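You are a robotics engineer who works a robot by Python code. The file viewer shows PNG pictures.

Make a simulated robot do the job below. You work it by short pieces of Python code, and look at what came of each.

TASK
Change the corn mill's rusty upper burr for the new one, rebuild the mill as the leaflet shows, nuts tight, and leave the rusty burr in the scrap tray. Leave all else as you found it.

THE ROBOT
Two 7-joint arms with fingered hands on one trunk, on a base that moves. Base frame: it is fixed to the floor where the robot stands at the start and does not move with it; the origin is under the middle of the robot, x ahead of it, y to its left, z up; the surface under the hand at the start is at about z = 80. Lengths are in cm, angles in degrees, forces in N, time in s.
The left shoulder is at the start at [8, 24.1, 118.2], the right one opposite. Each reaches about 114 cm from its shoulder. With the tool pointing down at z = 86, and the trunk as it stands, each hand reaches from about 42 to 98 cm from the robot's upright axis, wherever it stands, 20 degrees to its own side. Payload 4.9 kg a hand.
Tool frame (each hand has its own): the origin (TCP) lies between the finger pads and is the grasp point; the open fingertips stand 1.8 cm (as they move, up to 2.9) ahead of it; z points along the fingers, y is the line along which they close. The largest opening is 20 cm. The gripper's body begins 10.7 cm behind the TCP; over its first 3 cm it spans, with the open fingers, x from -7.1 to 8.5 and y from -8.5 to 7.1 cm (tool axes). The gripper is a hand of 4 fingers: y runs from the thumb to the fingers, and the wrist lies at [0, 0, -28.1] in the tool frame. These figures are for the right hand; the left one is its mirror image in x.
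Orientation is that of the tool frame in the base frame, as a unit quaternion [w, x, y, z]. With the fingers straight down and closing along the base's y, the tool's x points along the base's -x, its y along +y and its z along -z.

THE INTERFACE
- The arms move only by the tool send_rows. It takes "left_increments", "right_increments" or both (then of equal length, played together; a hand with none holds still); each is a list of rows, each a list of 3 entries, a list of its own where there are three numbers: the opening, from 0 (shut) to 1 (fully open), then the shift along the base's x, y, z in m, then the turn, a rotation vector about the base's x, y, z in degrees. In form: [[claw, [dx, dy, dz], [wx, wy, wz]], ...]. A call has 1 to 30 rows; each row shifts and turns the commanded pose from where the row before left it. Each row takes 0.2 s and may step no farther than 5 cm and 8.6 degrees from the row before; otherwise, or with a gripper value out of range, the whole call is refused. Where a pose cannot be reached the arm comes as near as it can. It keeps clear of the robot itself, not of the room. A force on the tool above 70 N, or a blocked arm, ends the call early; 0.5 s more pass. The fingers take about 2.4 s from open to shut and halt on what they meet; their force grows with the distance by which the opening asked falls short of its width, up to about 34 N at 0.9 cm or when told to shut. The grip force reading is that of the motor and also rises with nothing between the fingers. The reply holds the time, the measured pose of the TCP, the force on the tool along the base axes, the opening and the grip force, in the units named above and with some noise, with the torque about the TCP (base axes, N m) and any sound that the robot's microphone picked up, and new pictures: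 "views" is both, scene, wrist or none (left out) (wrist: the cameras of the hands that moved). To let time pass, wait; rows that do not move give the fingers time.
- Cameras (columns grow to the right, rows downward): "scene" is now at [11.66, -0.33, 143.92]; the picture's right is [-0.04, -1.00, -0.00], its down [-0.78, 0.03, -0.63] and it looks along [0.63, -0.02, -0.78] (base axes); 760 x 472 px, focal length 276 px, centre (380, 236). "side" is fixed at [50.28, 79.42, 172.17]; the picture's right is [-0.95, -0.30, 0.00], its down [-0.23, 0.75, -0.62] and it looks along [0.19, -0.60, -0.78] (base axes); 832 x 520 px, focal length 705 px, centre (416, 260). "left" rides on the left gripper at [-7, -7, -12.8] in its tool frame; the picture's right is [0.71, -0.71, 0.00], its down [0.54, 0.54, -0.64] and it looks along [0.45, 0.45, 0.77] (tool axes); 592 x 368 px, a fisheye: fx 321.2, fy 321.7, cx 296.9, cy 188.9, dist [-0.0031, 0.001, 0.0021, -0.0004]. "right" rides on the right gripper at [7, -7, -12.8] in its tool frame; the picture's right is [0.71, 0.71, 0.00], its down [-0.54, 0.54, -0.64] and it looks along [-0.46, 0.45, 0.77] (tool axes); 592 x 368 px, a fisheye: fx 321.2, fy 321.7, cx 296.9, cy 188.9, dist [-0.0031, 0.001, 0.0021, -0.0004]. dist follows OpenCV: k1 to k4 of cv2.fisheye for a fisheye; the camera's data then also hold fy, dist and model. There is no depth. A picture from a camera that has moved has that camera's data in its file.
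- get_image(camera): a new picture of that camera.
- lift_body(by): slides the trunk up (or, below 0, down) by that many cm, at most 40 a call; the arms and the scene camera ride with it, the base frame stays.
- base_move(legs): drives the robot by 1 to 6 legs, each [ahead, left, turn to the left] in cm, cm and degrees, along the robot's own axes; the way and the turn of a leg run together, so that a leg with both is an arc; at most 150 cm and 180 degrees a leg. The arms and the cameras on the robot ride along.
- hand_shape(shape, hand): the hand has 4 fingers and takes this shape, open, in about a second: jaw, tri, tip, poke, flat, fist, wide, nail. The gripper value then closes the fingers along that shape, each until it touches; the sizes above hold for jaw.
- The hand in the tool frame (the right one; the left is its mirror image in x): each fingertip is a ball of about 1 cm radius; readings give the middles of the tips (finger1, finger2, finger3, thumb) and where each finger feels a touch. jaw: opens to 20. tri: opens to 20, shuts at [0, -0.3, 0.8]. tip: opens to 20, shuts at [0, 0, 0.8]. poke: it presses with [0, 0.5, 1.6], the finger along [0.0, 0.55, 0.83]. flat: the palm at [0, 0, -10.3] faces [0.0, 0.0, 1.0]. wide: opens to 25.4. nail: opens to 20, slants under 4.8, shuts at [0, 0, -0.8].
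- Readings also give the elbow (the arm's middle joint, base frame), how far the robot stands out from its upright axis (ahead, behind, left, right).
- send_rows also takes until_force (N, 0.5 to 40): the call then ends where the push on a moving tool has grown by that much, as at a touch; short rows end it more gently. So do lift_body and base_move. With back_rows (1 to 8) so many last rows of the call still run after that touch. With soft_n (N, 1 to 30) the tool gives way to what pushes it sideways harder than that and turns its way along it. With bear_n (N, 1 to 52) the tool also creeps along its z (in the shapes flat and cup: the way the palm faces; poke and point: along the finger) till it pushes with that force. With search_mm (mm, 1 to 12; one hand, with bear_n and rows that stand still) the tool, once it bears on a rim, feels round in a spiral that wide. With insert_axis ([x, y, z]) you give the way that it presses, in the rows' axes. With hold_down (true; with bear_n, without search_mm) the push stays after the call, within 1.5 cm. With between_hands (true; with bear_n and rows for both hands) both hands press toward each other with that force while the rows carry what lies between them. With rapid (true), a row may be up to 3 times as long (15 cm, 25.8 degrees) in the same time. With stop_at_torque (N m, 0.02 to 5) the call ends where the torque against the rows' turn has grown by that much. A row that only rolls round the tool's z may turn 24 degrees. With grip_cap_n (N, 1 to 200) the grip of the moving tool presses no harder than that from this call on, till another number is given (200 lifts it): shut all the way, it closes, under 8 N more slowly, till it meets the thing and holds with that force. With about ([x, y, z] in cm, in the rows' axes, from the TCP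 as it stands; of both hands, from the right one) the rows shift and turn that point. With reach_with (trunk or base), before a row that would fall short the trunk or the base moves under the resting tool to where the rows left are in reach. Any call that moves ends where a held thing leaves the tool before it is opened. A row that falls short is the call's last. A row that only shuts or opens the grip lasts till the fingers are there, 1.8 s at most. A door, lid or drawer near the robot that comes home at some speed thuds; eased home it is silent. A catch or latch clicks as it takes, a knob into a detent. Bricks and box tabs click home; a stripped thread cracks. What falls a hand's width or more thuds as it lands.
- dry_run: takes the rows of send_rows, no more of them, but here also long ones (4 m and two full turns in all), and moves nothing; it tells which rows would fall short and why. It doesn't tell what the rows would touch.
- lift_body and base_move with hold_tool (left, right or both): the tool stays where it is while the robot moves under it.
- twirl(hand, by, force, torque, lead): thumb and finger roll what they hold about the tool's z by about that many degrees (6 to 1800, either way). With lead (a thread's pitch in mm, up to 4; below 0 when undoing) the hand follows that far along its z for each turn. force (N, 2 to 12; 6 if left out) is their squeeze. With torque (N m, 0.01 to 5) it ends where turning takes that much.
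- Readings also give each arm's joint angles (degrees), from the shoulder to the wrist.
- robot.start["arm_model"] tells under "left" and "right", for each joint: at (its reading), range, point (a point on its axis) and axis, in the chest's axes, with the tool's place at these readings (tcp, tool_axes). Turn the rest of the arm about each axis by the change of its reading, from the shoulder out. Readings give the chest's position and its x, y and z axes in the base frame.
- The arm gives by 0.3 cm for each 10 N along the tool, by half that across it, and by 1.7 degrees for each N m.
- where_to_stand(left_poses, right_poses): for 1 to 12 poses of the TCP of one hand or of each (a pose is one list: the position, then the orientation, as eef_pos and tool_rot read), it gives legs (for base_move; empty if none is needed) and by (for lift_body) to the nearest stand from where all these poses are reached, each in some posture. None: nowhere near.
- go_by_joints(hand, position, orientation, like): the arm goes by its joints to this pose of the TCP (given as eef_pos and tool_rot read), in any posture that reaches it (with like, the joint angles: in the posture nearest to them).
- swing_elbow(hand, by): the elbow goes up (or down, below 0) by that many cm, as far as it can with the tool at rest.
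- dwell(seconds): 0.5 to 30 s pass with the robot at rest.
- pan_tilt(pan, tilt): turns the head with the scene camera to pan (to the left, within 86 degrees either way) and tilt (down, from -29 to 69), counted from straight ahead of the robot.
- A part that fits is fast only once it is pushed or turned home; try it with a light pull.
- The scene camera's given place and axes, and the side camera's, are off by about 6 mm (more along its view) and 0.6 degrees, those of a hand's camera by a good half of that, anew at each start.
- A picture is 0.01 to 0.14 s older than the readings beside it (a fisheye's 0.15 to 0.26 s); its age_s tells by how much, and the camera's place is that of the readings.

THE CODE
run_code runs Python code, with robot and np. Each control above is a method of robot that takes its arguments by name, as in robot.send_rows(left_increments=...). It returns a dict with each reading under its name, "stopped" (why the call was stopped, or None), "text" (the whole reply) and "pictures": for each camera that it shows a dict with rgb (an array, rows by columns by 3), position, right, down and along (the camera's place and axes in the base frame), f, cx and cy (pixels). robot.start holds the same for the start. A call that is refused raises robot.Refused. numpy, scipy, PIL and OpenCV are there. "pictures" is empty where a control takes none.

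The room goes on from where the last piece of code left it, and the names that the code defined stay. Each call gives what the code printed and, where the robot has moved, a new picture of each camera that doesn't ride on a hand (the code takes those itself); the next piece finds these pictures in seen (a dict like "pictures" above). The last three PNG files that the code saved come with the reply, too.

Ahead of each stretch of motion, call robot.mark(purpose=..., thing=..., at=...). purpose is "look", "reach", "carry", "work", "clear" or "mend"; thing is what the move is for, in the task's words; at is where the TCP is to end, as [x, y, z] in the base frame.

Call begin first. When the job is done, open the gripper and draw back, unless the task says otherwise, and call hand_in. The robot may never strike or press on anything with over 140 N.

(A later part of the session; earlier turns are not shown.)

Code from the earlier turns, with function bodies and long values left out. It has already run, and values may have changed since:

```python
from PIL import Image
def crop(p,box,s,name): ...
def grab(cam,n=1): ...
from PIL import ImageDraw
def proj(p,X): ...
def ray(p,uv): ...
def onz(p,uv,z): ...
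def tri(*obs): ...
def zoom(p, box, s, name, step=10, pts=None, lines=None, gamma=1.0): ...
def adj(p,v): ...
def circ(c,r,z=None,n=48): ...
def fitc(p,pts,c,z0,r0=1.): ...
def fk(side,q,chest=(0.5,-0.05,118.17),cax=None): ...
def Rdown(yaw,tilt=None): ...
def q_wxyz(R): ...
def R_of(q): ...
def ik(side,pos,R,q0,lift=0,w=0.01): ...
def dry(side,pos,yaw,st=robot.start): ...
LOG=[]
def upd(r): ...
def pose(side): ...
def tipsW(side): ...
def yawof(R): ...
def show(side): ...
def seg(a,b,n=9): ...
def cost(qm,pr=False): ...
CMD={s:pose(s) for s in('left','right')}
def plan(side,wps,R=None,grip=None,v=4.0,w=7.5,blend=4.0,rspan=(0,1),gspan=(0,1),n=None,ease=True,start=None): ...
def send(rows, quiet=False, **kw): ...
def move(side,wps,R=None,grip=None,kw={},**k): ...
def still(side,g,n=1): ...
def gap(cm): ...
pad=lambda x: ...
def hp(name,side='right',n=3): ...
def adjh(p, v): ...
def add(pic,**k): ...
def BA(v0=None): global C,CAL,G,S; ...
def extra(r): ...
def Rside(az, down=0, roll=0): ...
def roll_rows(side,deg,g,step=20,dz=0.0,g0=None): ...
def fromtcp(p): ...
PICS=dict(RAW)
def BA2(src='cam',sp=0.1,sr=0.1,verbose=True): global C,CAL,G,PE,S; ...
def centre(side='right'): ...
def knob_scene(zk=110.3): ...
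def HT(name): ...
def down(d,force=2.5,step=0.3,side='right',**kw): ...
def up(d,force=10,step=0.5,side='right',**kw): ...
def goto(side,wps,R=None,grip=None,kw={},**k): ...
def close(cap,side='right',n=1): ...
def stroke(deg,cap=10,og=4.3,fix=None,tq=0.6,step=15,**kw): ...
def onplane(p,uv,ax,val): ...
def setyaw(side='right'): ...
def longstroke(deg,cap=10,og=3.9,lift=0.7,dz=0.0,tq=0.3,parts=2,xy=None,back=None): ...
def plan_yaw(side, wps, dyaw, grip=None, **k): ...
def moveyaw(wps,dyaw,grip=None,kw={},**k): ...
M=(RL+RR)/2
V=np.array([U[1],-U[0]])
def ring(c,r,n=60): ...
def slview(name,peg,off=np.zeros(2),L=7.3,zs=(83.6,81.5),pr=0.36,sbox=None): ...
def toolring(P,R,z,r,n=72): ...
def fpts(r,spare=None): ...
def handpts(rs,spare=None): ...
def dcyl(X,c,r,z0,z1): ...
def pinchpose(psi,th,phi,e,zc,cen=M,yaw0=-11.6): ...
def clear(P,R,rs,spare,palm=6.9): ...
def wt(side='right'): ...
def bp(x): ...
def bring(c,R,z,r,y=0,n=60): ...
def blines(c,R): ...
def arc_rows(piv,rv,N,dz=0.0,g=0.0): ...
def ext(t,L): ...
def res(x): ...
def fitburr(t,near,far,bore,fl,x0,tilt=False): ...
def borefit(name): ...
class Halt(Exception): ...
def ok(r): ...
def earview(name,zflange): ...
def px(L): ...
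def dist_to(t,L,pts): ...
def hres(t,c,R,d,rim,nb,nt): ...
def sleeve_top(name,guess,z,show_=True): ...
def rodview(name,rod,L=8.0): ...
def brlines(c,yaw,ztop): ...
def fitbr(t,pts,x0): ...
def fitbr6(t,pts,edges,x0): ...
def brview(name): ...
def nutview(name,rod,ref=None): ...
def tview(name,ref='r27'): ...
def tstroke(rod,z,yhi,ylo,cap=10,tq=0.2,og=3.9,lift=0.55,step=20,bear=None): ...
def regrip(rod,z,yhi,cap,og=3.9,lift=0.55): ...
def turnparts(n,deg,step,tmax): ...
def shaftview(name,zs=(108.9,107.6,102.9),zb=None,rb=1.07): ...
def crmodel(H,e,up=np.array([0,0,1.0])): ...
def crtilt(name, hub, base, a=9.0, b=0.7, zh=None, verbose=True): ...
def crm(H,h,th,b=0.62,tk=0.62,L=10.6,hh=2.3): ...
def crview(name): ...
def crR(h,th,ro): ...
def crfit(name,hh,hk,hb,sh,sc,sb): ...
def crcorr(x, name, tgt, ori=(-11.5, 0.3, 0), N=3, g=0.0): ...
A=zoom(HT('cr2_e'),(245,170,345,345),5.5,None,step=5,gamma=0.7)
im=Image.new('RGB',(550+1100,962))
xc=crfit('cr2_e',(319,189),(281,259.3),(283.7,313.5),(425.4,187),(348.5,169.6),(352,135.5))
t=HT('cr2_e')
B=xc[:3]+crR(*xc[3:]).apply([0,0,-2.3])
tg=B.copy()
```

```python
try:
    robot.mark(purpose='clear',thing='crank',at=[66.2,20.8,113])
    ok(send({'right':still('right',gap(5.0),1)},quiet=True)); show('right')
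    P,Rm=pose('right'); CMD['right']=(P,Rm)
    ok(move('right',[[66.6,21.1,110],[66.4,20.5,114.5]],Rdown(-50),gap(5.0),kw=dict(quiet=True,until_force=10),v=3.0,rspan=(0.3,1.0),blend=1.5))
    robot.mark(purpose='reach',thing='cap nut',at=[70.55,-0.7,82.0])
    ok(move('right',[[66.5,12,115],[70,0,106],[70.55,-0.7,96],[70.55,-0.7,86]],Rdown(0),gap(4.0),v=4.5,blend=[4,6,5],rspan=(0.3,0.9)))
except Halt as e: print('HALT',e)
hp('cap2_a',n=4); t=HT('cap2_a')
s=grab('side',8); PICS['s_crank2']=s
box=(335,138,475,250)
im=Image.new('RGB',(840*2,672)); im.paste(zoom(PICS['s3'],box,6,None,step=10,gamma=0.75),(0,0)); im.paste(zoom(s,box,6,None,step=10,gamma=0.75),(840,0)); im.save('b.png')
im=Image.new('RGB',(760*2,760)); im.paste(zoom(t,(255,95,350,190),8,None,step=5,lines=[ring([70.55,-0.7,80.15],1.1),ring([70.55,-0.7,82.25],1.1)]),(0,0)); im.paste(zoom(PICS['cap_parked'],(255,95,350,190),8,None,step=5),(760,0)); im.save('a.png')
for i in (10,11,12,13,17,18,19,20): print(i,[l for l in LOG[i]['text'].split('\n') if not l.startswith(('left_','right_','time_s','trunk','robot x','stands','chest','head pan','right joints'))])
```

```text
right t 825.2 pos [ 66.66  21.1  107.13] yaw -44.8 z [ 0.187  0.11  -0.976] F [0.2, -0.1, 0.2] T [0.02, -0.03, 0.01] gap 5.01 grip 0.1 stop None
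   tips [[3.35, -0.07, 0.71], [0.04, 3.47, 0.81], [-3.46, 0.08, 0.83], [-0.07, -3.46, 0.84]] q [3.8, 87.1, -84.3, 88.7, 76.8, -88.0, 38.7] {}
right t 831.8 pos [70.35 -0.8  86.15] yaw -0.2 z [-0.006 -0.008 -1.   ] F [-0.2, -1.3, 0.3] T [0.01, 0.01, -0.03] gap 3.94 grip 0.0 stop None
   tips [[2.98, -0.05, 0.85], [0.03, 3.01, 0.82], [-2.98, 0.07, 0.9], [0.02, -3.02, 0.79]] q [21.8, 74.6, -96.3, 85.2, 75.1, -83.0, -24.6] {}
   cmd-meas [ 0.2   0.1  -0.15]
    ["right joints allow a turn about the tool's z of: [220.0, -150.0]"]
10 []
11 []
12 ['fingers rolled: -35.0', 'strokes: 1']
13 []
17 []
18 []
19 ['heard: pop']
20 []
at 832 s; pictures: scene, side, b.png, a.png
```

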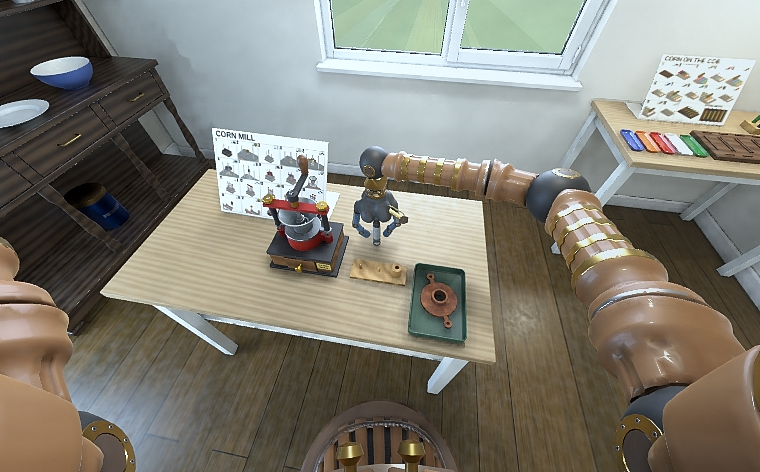

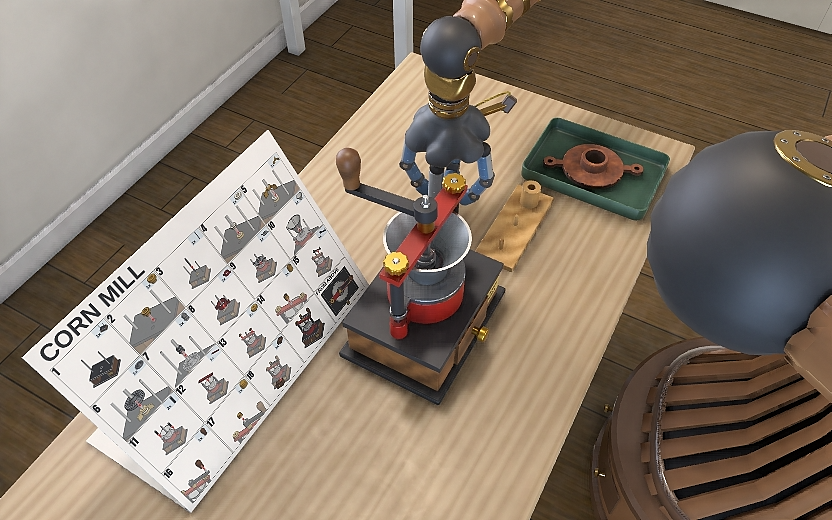

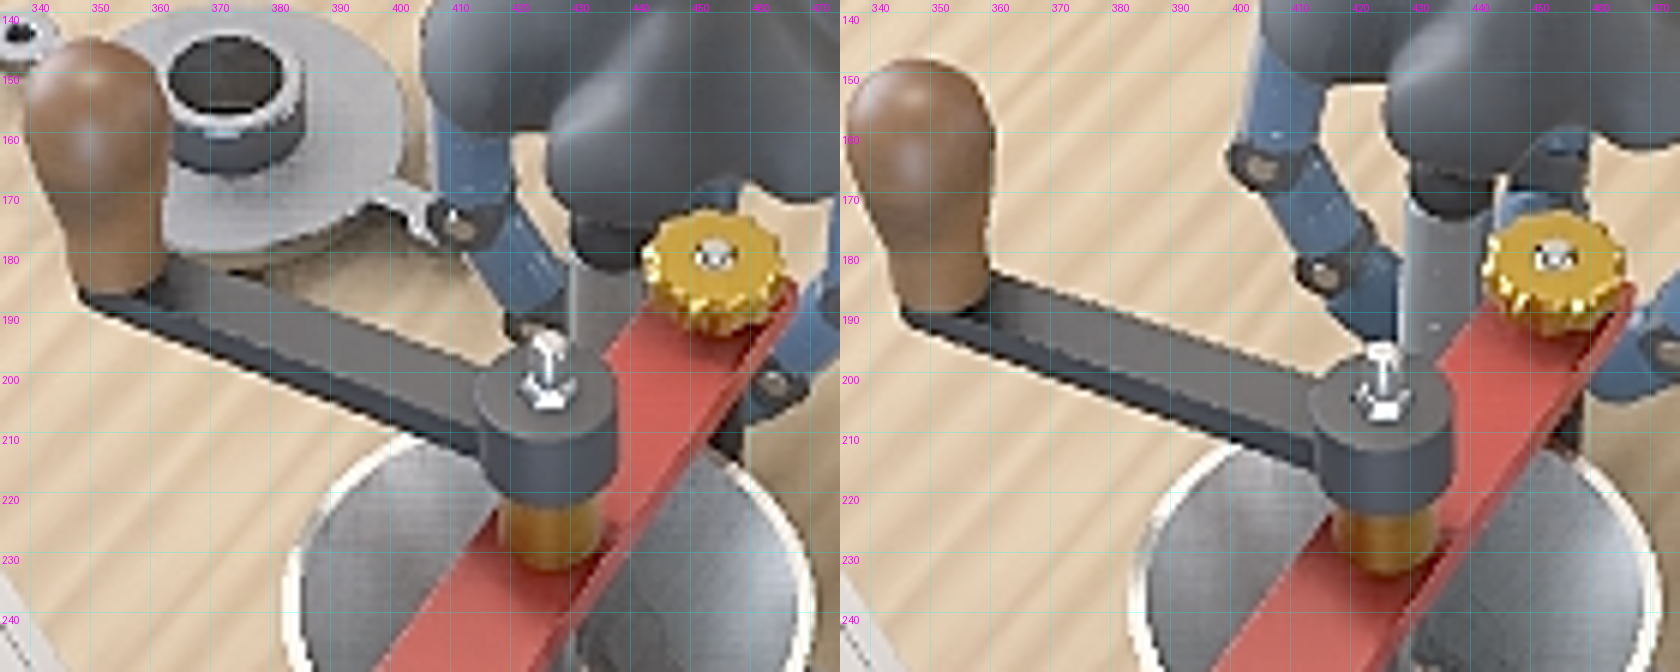

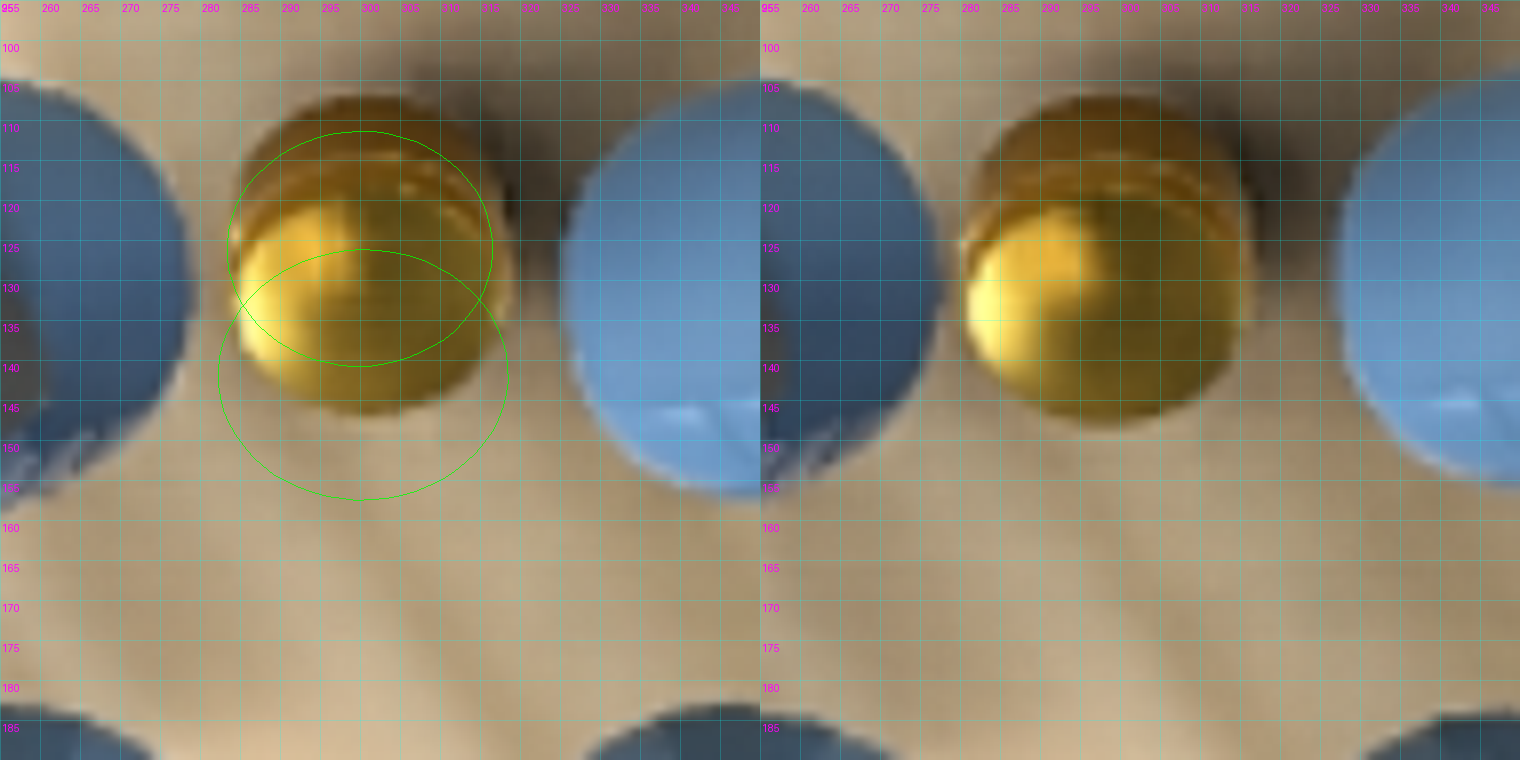

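```python
import cv2
s=grab('side',24)
src=np.float32([[22,357],[268,129],[372,283],[192,514]]); dst=np.float32([[0,0],[1500,0],[1500,1100],[0,1100]])
Hm=cv2.getPerspectiveTransform(src,dst); w=cv2.warpPerspective(s['rgb'],Hm,(1500,1100),flags=cv2.INTER_CUBIC)
Image.fromarray(w).save('a.png')
ks=['r3','r4','r5','r6','r7','r8','r9','r10','r11','r12']
im=Image.new('RGB',(5*360,2*440))
for i,k in enumerate(ks):
    p=PICS[k]; a=zoom(p,(257,110,347,220),4,None,step=20,gamma=0.8)
    if 'tcp' in p: ImageDraw.Draw(a).text((100,425),k+' '+str(p['tcp'][0].round(2))+' %.0f'%yawof(p['tcp'][1]),fill=(255,0,0))
    im.paste(a,(360*(i%5),440*(i//5)))
im.save('b.png')
```

```text
at 832 s; pictures: a.png, b.png
```

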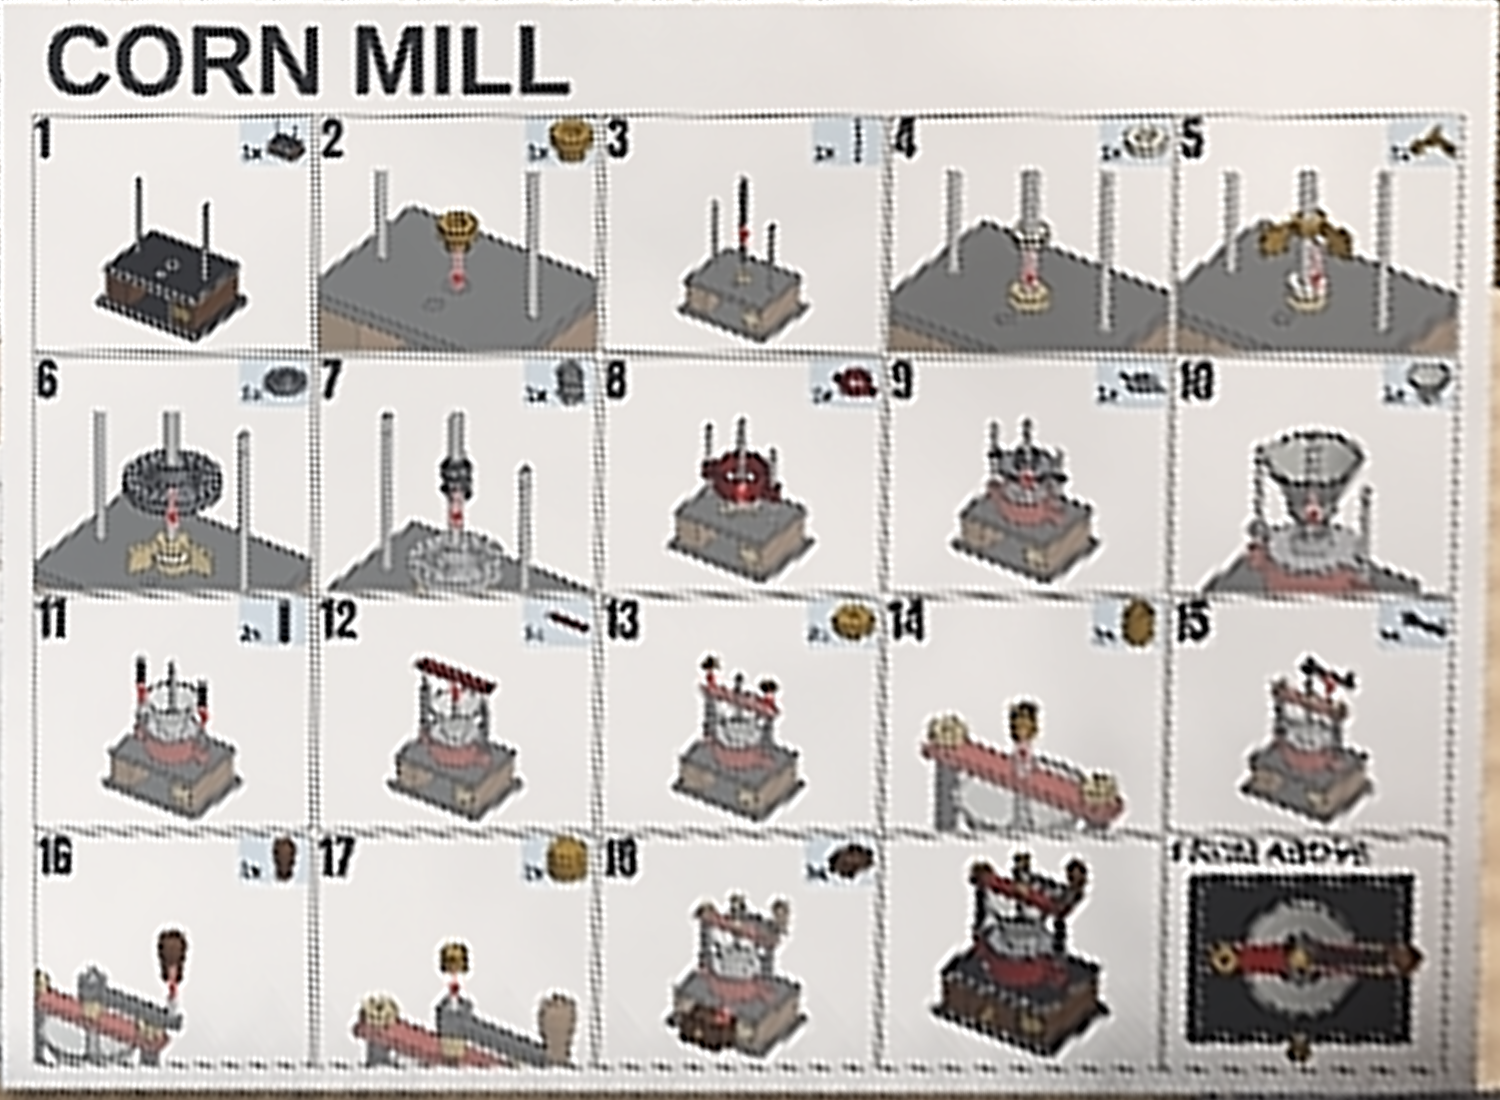

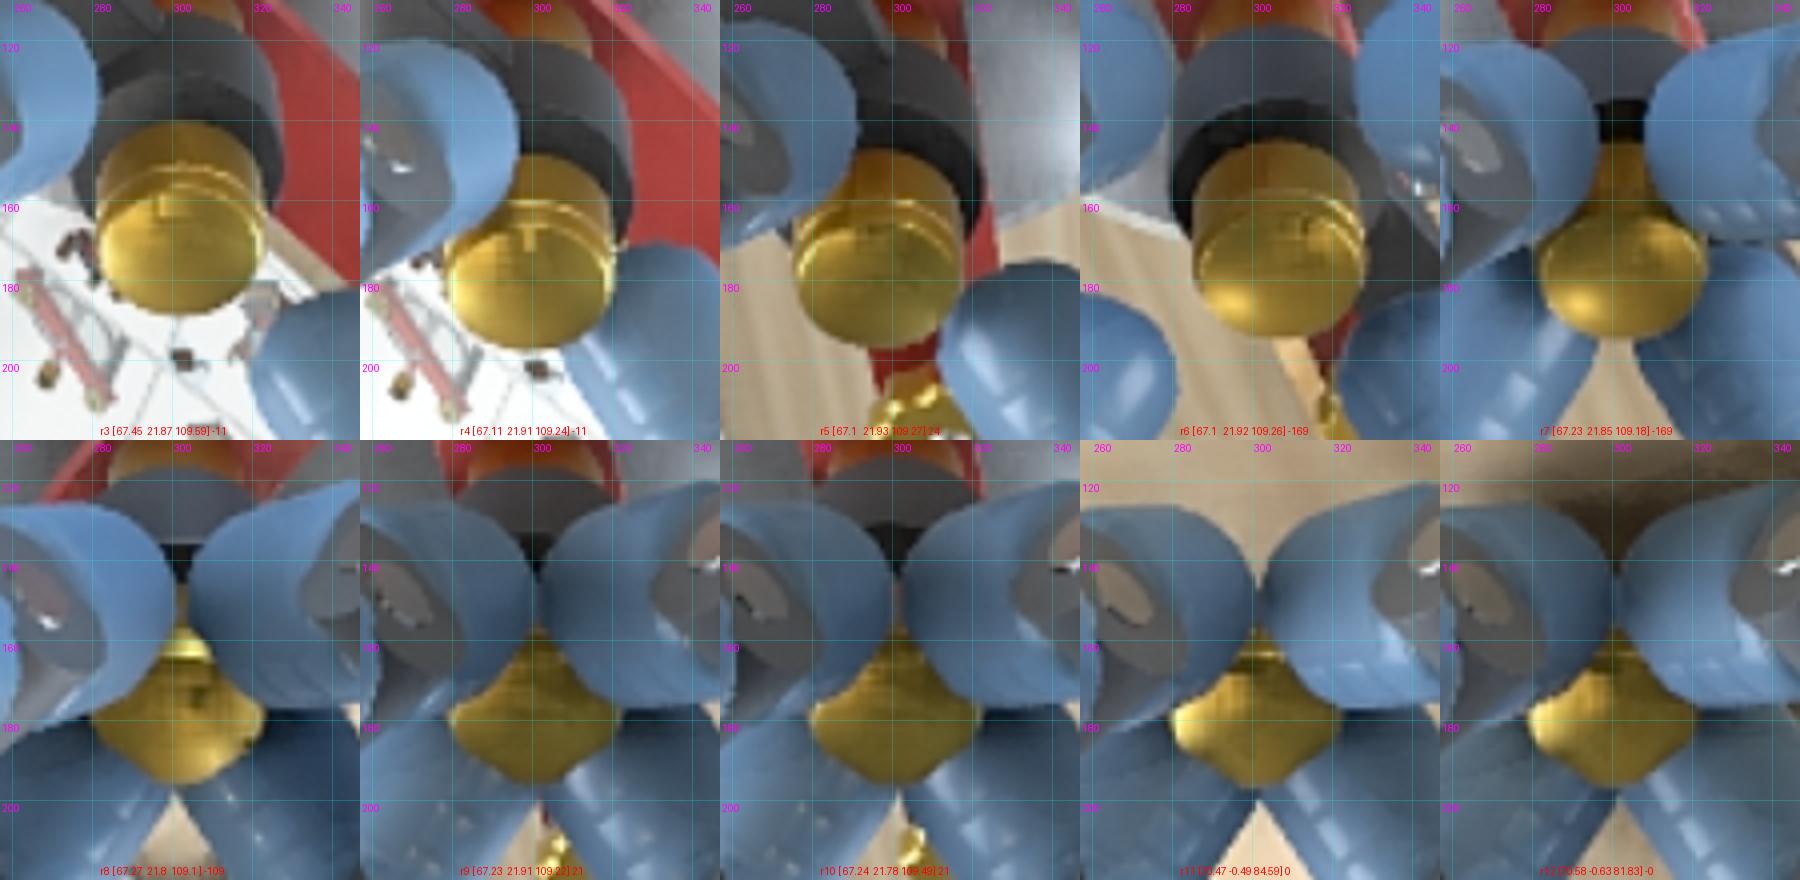

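```python
P,Rm=pose('right'); CMD['right']=(P,Rm)
try:
    ok(move('right',[[70.35,-0.8,82.1]],Rdown(0),gap(4.0),kw=dict(until_force=8,quiet=True),v=1.8))
    ok(close(10,n=3)); centre()
except Halt as e: print('HALT',e)
hp('cap2_b',n=4); t=HT('cap2_b')
im=Image.new('RGB',(760*2,760)); im.paste(zoom(t,(255,120,350,215),8,None,step=5),(0,0)); im.paste(zoom(PICS['r7'],(255,120,350,215),8,None,step=5),(760,0)); im.save('a.png')
```

```text
right t 835.4 pos [70.44 -0.88 82.06] yaw 0.3 z [-0.002  0.008 -1.   ] F [-0.2, 0.1, 0.2] T [-0.02, 0.05, 0.03] gap 1.48 grip 9.9 stop None
   tips [[1.91, 0.0, 0.92], [0.01, 1.9, 0.74], [-1.75, 0.0, 0.72], [-0.03, -1.7, 0.79]] q [21.7, 71.4, -97.5, 82.7, 72.5, -80.1, -26.6] {'right_touch': [[1.22, 0.04, 0.77], [-0.15, 1.2, 0.63], [-0.94, 0.05, 0.67], [-0.02, -1.03, 0.68]]}
   cmd-meas [-0.09  0.08  0.04]
    ["right joints allow a turn about the tool's z of: [230.0, -140.0]"]
   centre tool [0.08 0.1 ] r 1.82 world [70.36 -0.78 81.27]
at 835 s; pictures: scene, side, a.png
```

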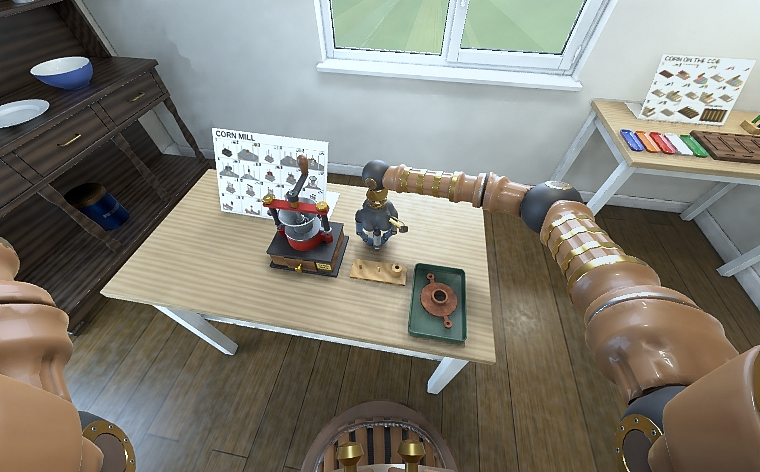

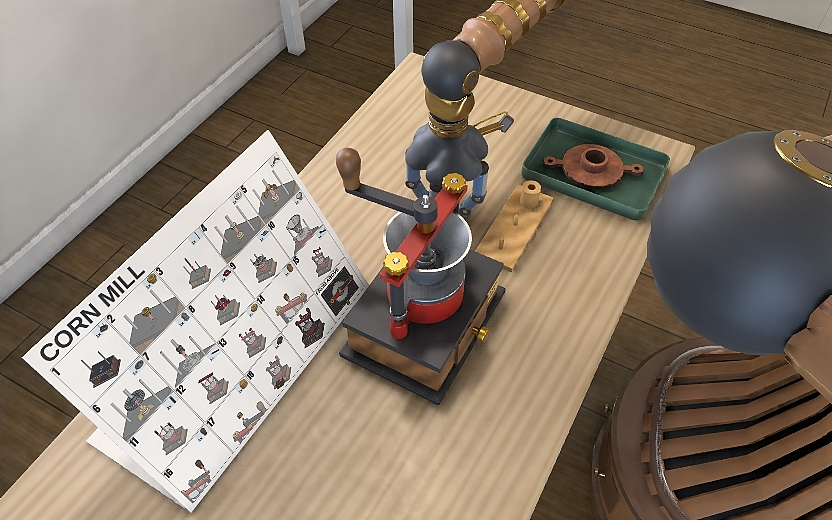

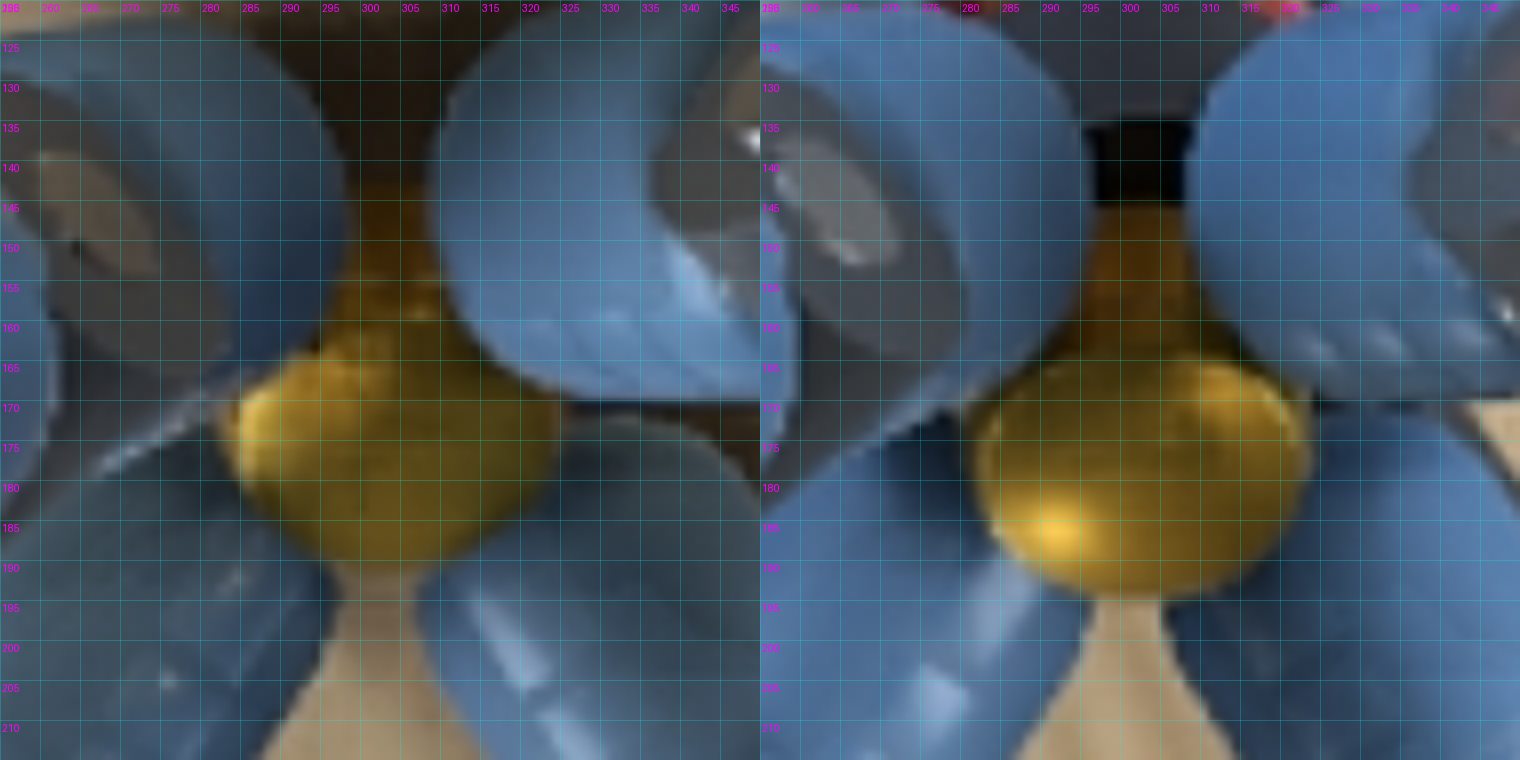

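```python
robot.mark(purpose='carry',thing='cap nut',at=[67.3,21.95,109.45])
try:
    ok(moveyaw([[70.35,-0.8,97],[67,6,116.5],[67.3,21.95,116.5],[67.3,21.95,113.8]],148-yawof(CMD['right'][1]),0.0,v=4.0,blend=[7,7,1.5],rspan=(0.08,0.85)))
except Halt as e: print('HALT',e)
def capview(name,S):
    hp(name,n=4); t=HT(name); c=centre(); P,R=pose('right')
    s=grab('side',8); PICS['s_'+name]=s; sa=adj(s,CAL[:6])
    ln=[ring([S[0],S[1],108.9],0.35),ring([S[0],S[1],107.65],1.45),ring([S[0],S[1],P[2]-1.85],1.07),ring([S[0],S[1],P[2]-0.4],1.07)]
    A=zoom(t,(270,90,335,200),8,None,step=5,lines=ln,gamma=0.75)
    B=zoom(sa,(405,155,450,220),13.5,None,step=5,lines=ln,gamma=0.7)
    im=Image.new('RGB',(520+608,880)); im.paste(A,(0,0)); im.paste(B,(520,0)); im.save('a.png')
    zs=(107.65,108.9,P[2]-1.85,P[2]-0.4)
    print('hand',proj(t,[[S[0],S[1],z] for z in zs]).round(1).tolist(),'side',proj(sa,[[S[0],S[1],z] for z in zs]).round(1).tolist())
capview('cap2_c',(67.35,22.05))
```

```text
right t 840.9 pos [ 67.52  21.99 113.63] yaw 148.4 z [-0.004 -0.007 -1.   ] F [-0.2, 0.3, -0.3] T [-0.04, -0.02, 0.02] gap 1.46 grip 9.6 stop None
   tips [[1.85, 0.08, 0.83], [-0.11, 1.86, 0.8], [-1.73, -0.09, 0.84], [-0.03, -1.7, 0.79]] q [-4.4, 94.5, -84.1, 69.8, 92.1, -97.3, -163.8] {'right_touch': [[1.08, 0.01, 0.65], [-0.15, 1.05, 0.69], [-0.98, -0.12, 0.6], [-0.04, -1.01, 0.7]]}
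   cmd-meas [-0.22 -0.04  0.17]
    ["right joints allow a turn about the tool's z of: [340.0, 0.0]"]
   centre tool [0.06 0.08] r 1.79 world [ 67.52  21.88 112.82]
hand [[298.9, 124.5], [299.3, 133.8], [300.1, 159.6], [300.7, 175.3]] side [[425.6, 203.5], [425.8, 196.5], [426.1, 179.8], [426.3, 171.0]]
at 841 s; pictures: scene, side, a.png
```

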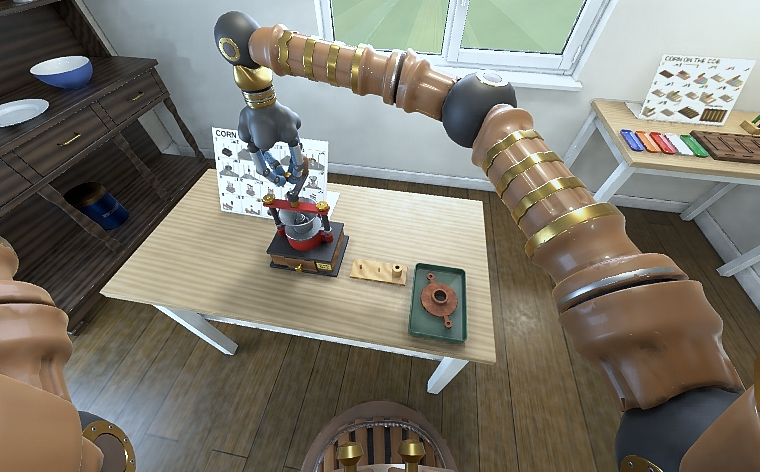

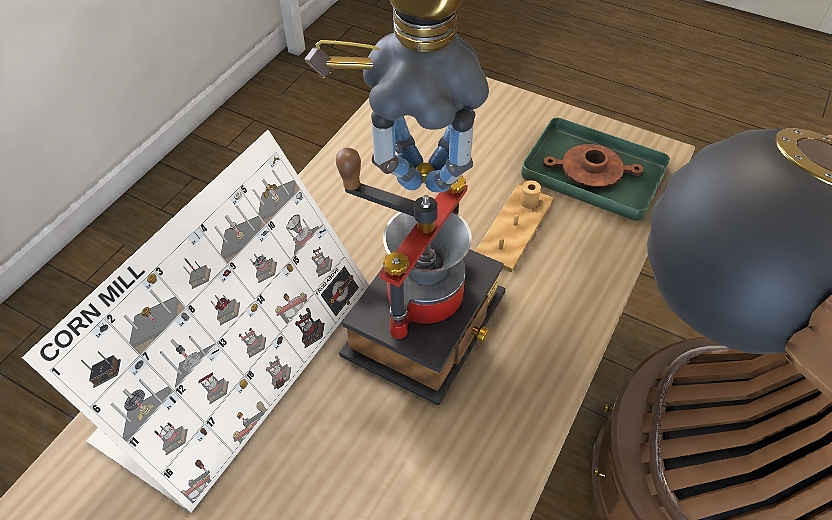

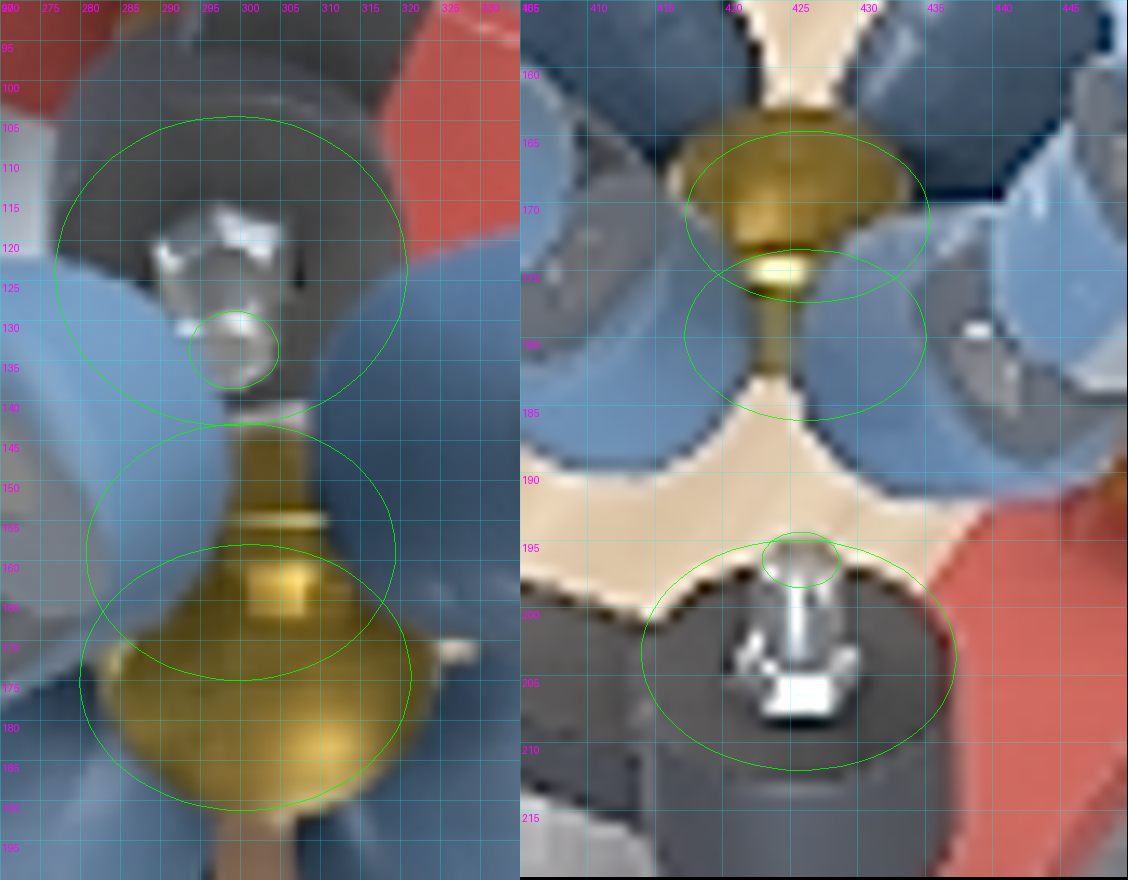

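```python
try:
    p0=CMD['right'][0]
    ok(move('right',[p0+np.array([-0.165,0.155,-2.3])],None,0.0,kw=dict(quiet=True),v=1.2))
    hp('cap2_d0',n=3); s1=grab('side',6)
    r=down(2.2,force=3,step=0.25)
except Halt as e: print('HALT',e)
capview('cap2_d',(67.35,22.05))
zoom(s1,(405,165,450,220),13.5,'b.png',step=5,gamma=0.7)
```

```text
right t 844.2 pos [ 67.37  22.19 109.44] yaw 148.3 z [-0.005 -0.009 -1.   ] F [-0.7, -0.7, -0.1] T [-0.02, -0.01, 0.01] gap 1.46 grip 10.4 stop stopped in row 9 (right hand): the force on the tool changed by as much as was asked; the commanded pose now lies on the row's line, as far along as the tool got
   tips [[1.85, 0.08, 0.83], [0.11, 1.73, 0.8], [-1.73, -0.01, 0.8], [-0.01, -1.58, 0.78]] q [-4.3, 91.6, -85.8, 70.7, 90.0, -94.7, -163.4] {'right_touch': [[1.1, -0.01, 0.59], [0.13, 1.22, 0.61], [-1.02, -0.02, 0.59], [0.01, -1.02, 0.68]]}
   cmd-meas [0. 0. 0.]
    ["right joints allow a turn about the tool's z of: [330.0, 0.0]", "stopped in row 9 (right hand): the force on the tool changed by as much as was asked; the commanded pose now lies on the row's line, as far along as the tool got"]
   centre tool [0.06 0.07] r 1.72 world [ 67.38  22.09 108.64]
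hand [[304.3, 158.6], [305.1, 172.1], [304.3, 158.0], [305.2, 173.8]] side [[425.6, 203.5], [425.8, 196.5], [425.6, 203.8], [425.8, 195.7]]
at 844 s; pictures: scene, side, a.png, b.png
```

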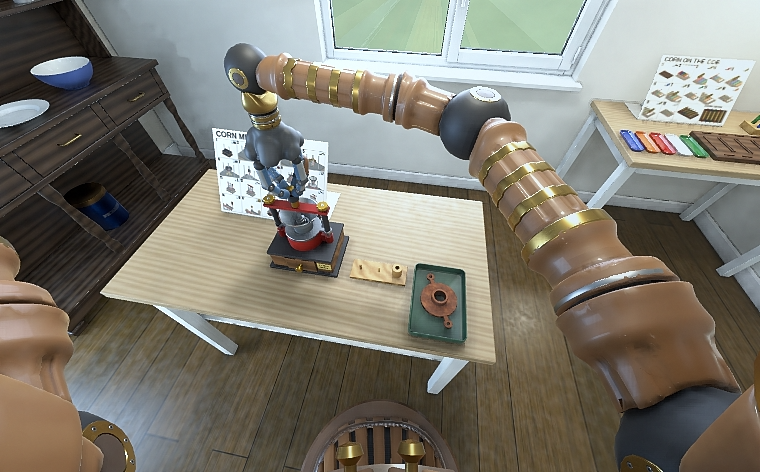

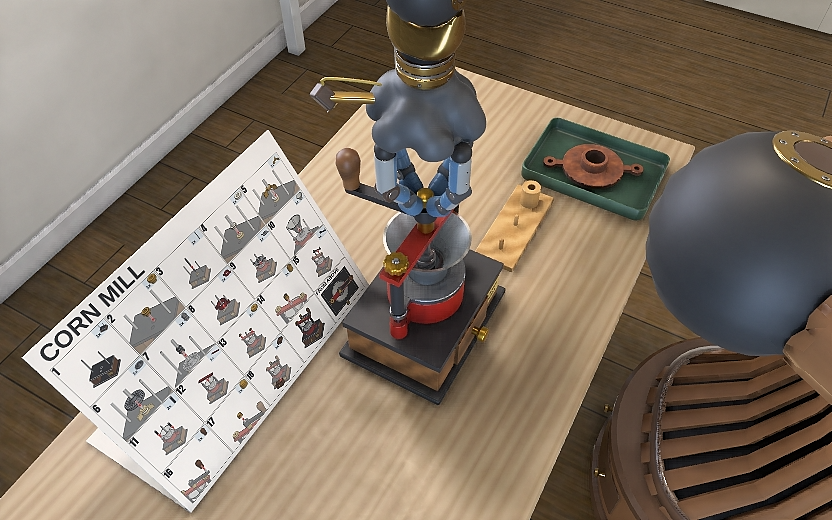

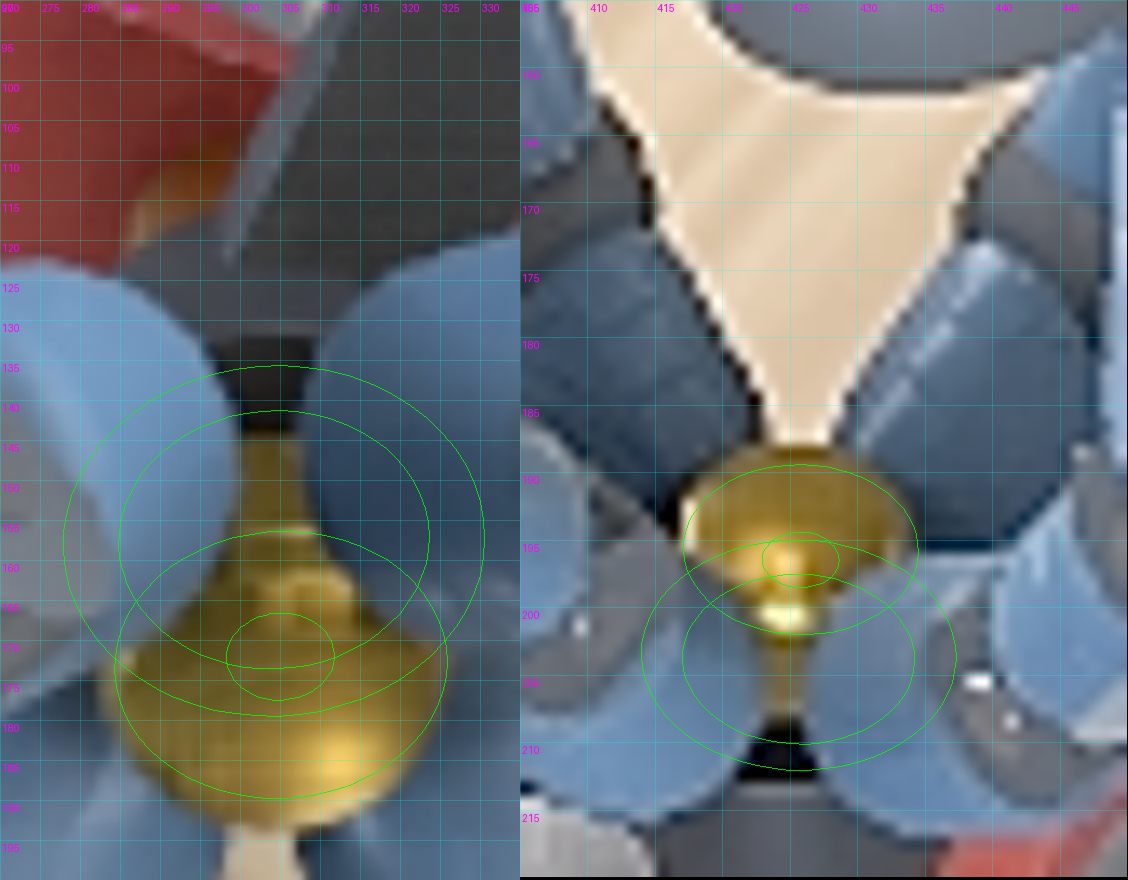

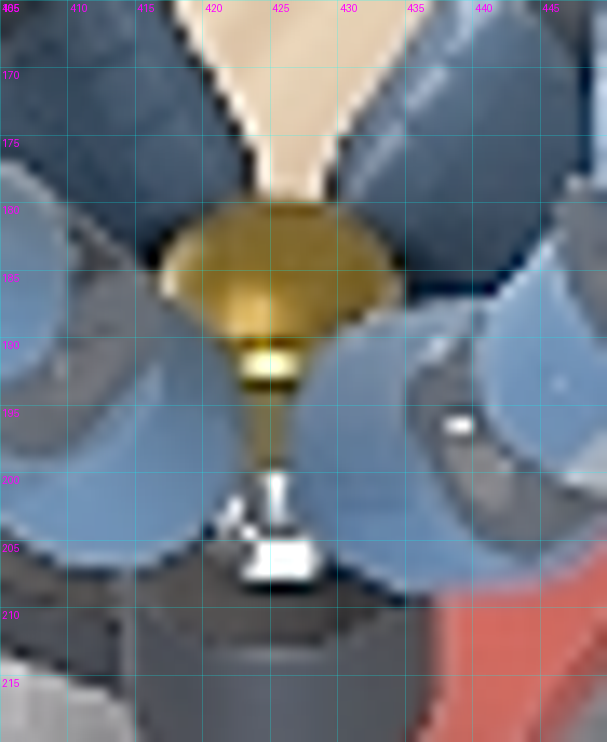

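```python
robot.mark(purpose='work',thing='cap nut',at=[67.35,22.1,109.3])
r=send({'right':still('right',0.0,8)},bear_n=12,grip_cap_n=14)
capview('cap2_e',(67.35,22.05))
```

```text
right t 846.0 pos [ 67.21  22.14 109.05] yaw 148.4 z [-0.002 -0.008 -1.   ] F [-0.1, -1.7, 11.1] T [-0.03, -0.01, 0.03] gap 1.49 grip 13.8 stop None
   tips [[1.56, 0.0, 0.68], [0.05, 1.6, 0.74], [-1.51, -0.03, 0.68], [0.05, -1.4, 0.68]] q [-4.2, 91.1, -85.8, 70.7, 89.6, -94.5, -163.4] {'right_touch': [[1.16, 0.08, 0.61], [0.1, 1.13, 0.68], [-1.02, -0.01, 0.6], [0.03, -0.9, 0.75]], 'heard': 'snap'}
   cmd-meas [0. 0. 0.]
    ["right joints allow a turn about the tool's z of: [330.0, 0.0]", 'heard: snap']
   centre tool [0.02 0.1 ] r 1.52 world [ 67.18  22.04 108.36]
hand [[304.4, 160.2], [305.1, 174.1], [304.1, 155.6], [305.0, 171.2]] side [[425.6, 203.5], [425.8, 196.5], [425.6, 205.9], [425.8, 197.9]]
at 846 s; pictures: scene, side, a.png
```

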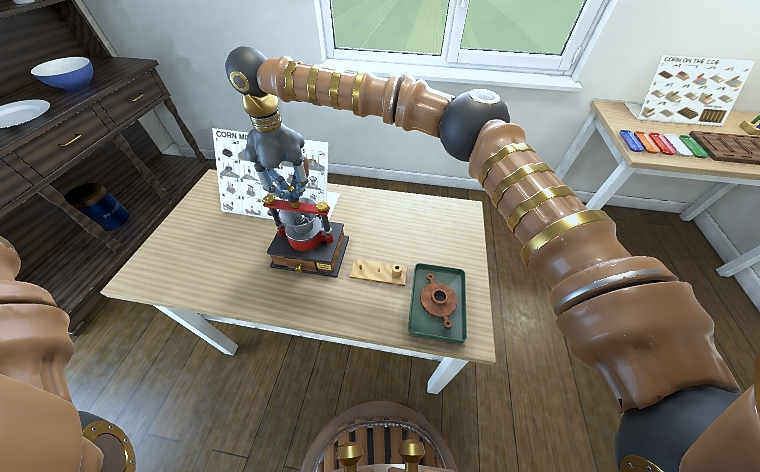

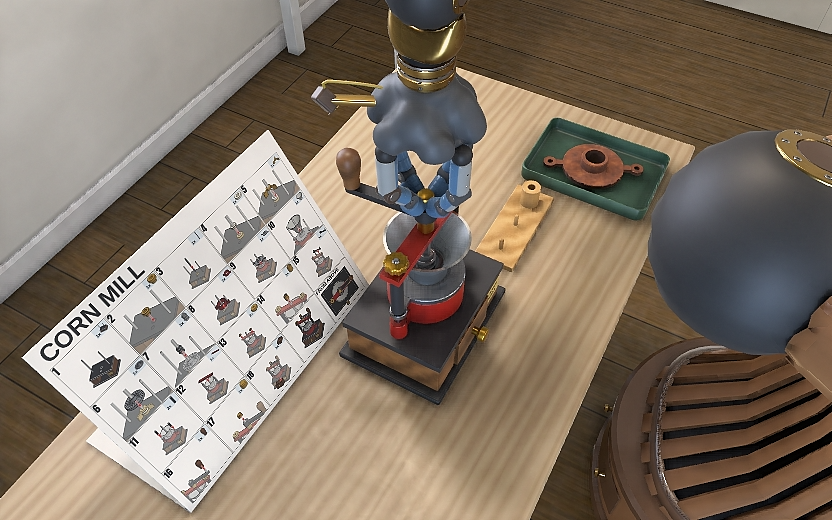

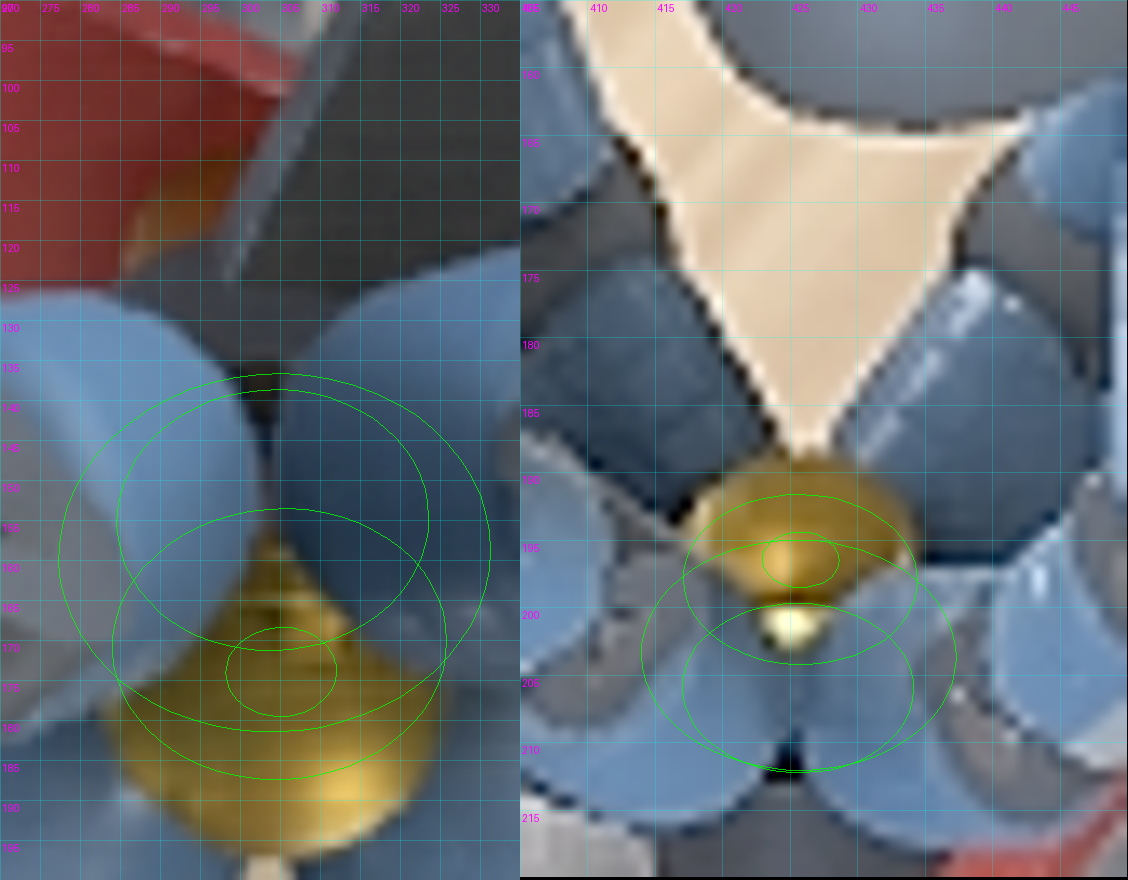

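```python
setyaw()
r=send({'right':[[0.0,[0,0,0.0015],[0,0,0]]]*2+still('right',0.0,2)},grip_cap_n=8)
r=up(0.4,force=2.0,step=0.08)
capview('cap2_f',(67.35,22.05))
```

```text
right t 847.0 pos [ 67.23  22.15 109.09] yaw 148.4 z [-0.004 -0.007 -1.   ] F [0.0, -1.5, 6.9] T [-0.02, -0.01, 0.03] gap 1.49 grip 8.2 stop None
   tips [[1.56, 0.0, 0.68], [0.01, 1.67, 0.71], [-1.51, -0.03, 0.68], [-0.06, -1.49, 0.68]] q [-4.2, 91.1, -85.7, 70.7, 89.6, -94.6, -163.4] {'right_touch': [[1.03, 0.01, 0.64], [0.0, 1.09, 0.7], [-1.11, 0.05, 0.58], [-0.01, -0.88, 0.7]]}
   cmd-meas [-0.02 -0.01  0.26]
    ["right joints allow a turn about the tool's z of: [330.0, 0.0]"]
right t 848.2 pos [ 67.32  22.12 109.19] yaw 148.4 z [-0.005 -0.009 -1.   ] F [0.5, -0.7, -1.0] T [-0.01, -0.06, -0.01] gap 1.49 grip 7.9 stop None
   tips [[1.62, 0.14, 0.7], [-0.02, 1.7, 0.82], [-1.51, -0.03, 0.68], [-0.06, -1.49, 0.68]] q [-4.2, 91.2, -85.6, 70.8, 89.6, -94.8, -163.3] {'right_touch': [[1.08, 0.05, 0.54], [0.05, 1.14, 0.67], [-0.93, -0.03, 0.58], [-0.02, -0.9, 0.62]]}
   cmd-meas [-0.11  0.02  0.56]
    ["right joints allow a turn about the tool's z of: [330.0, 0.0]"]
   centre tool [0.05 0.1 ] r 1.58 world [ 67.31  22.   108.47]
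hand [[303.4, 160.2], [304.1, 174.0], [303.3, 157.0], [304.1, 172.8]] side [[425.6, 203.5], [425.8, 196.5], [425.6, 205.2], [425.8, 197.1]]
at 848 s; pictures: scene, side, a.png
```

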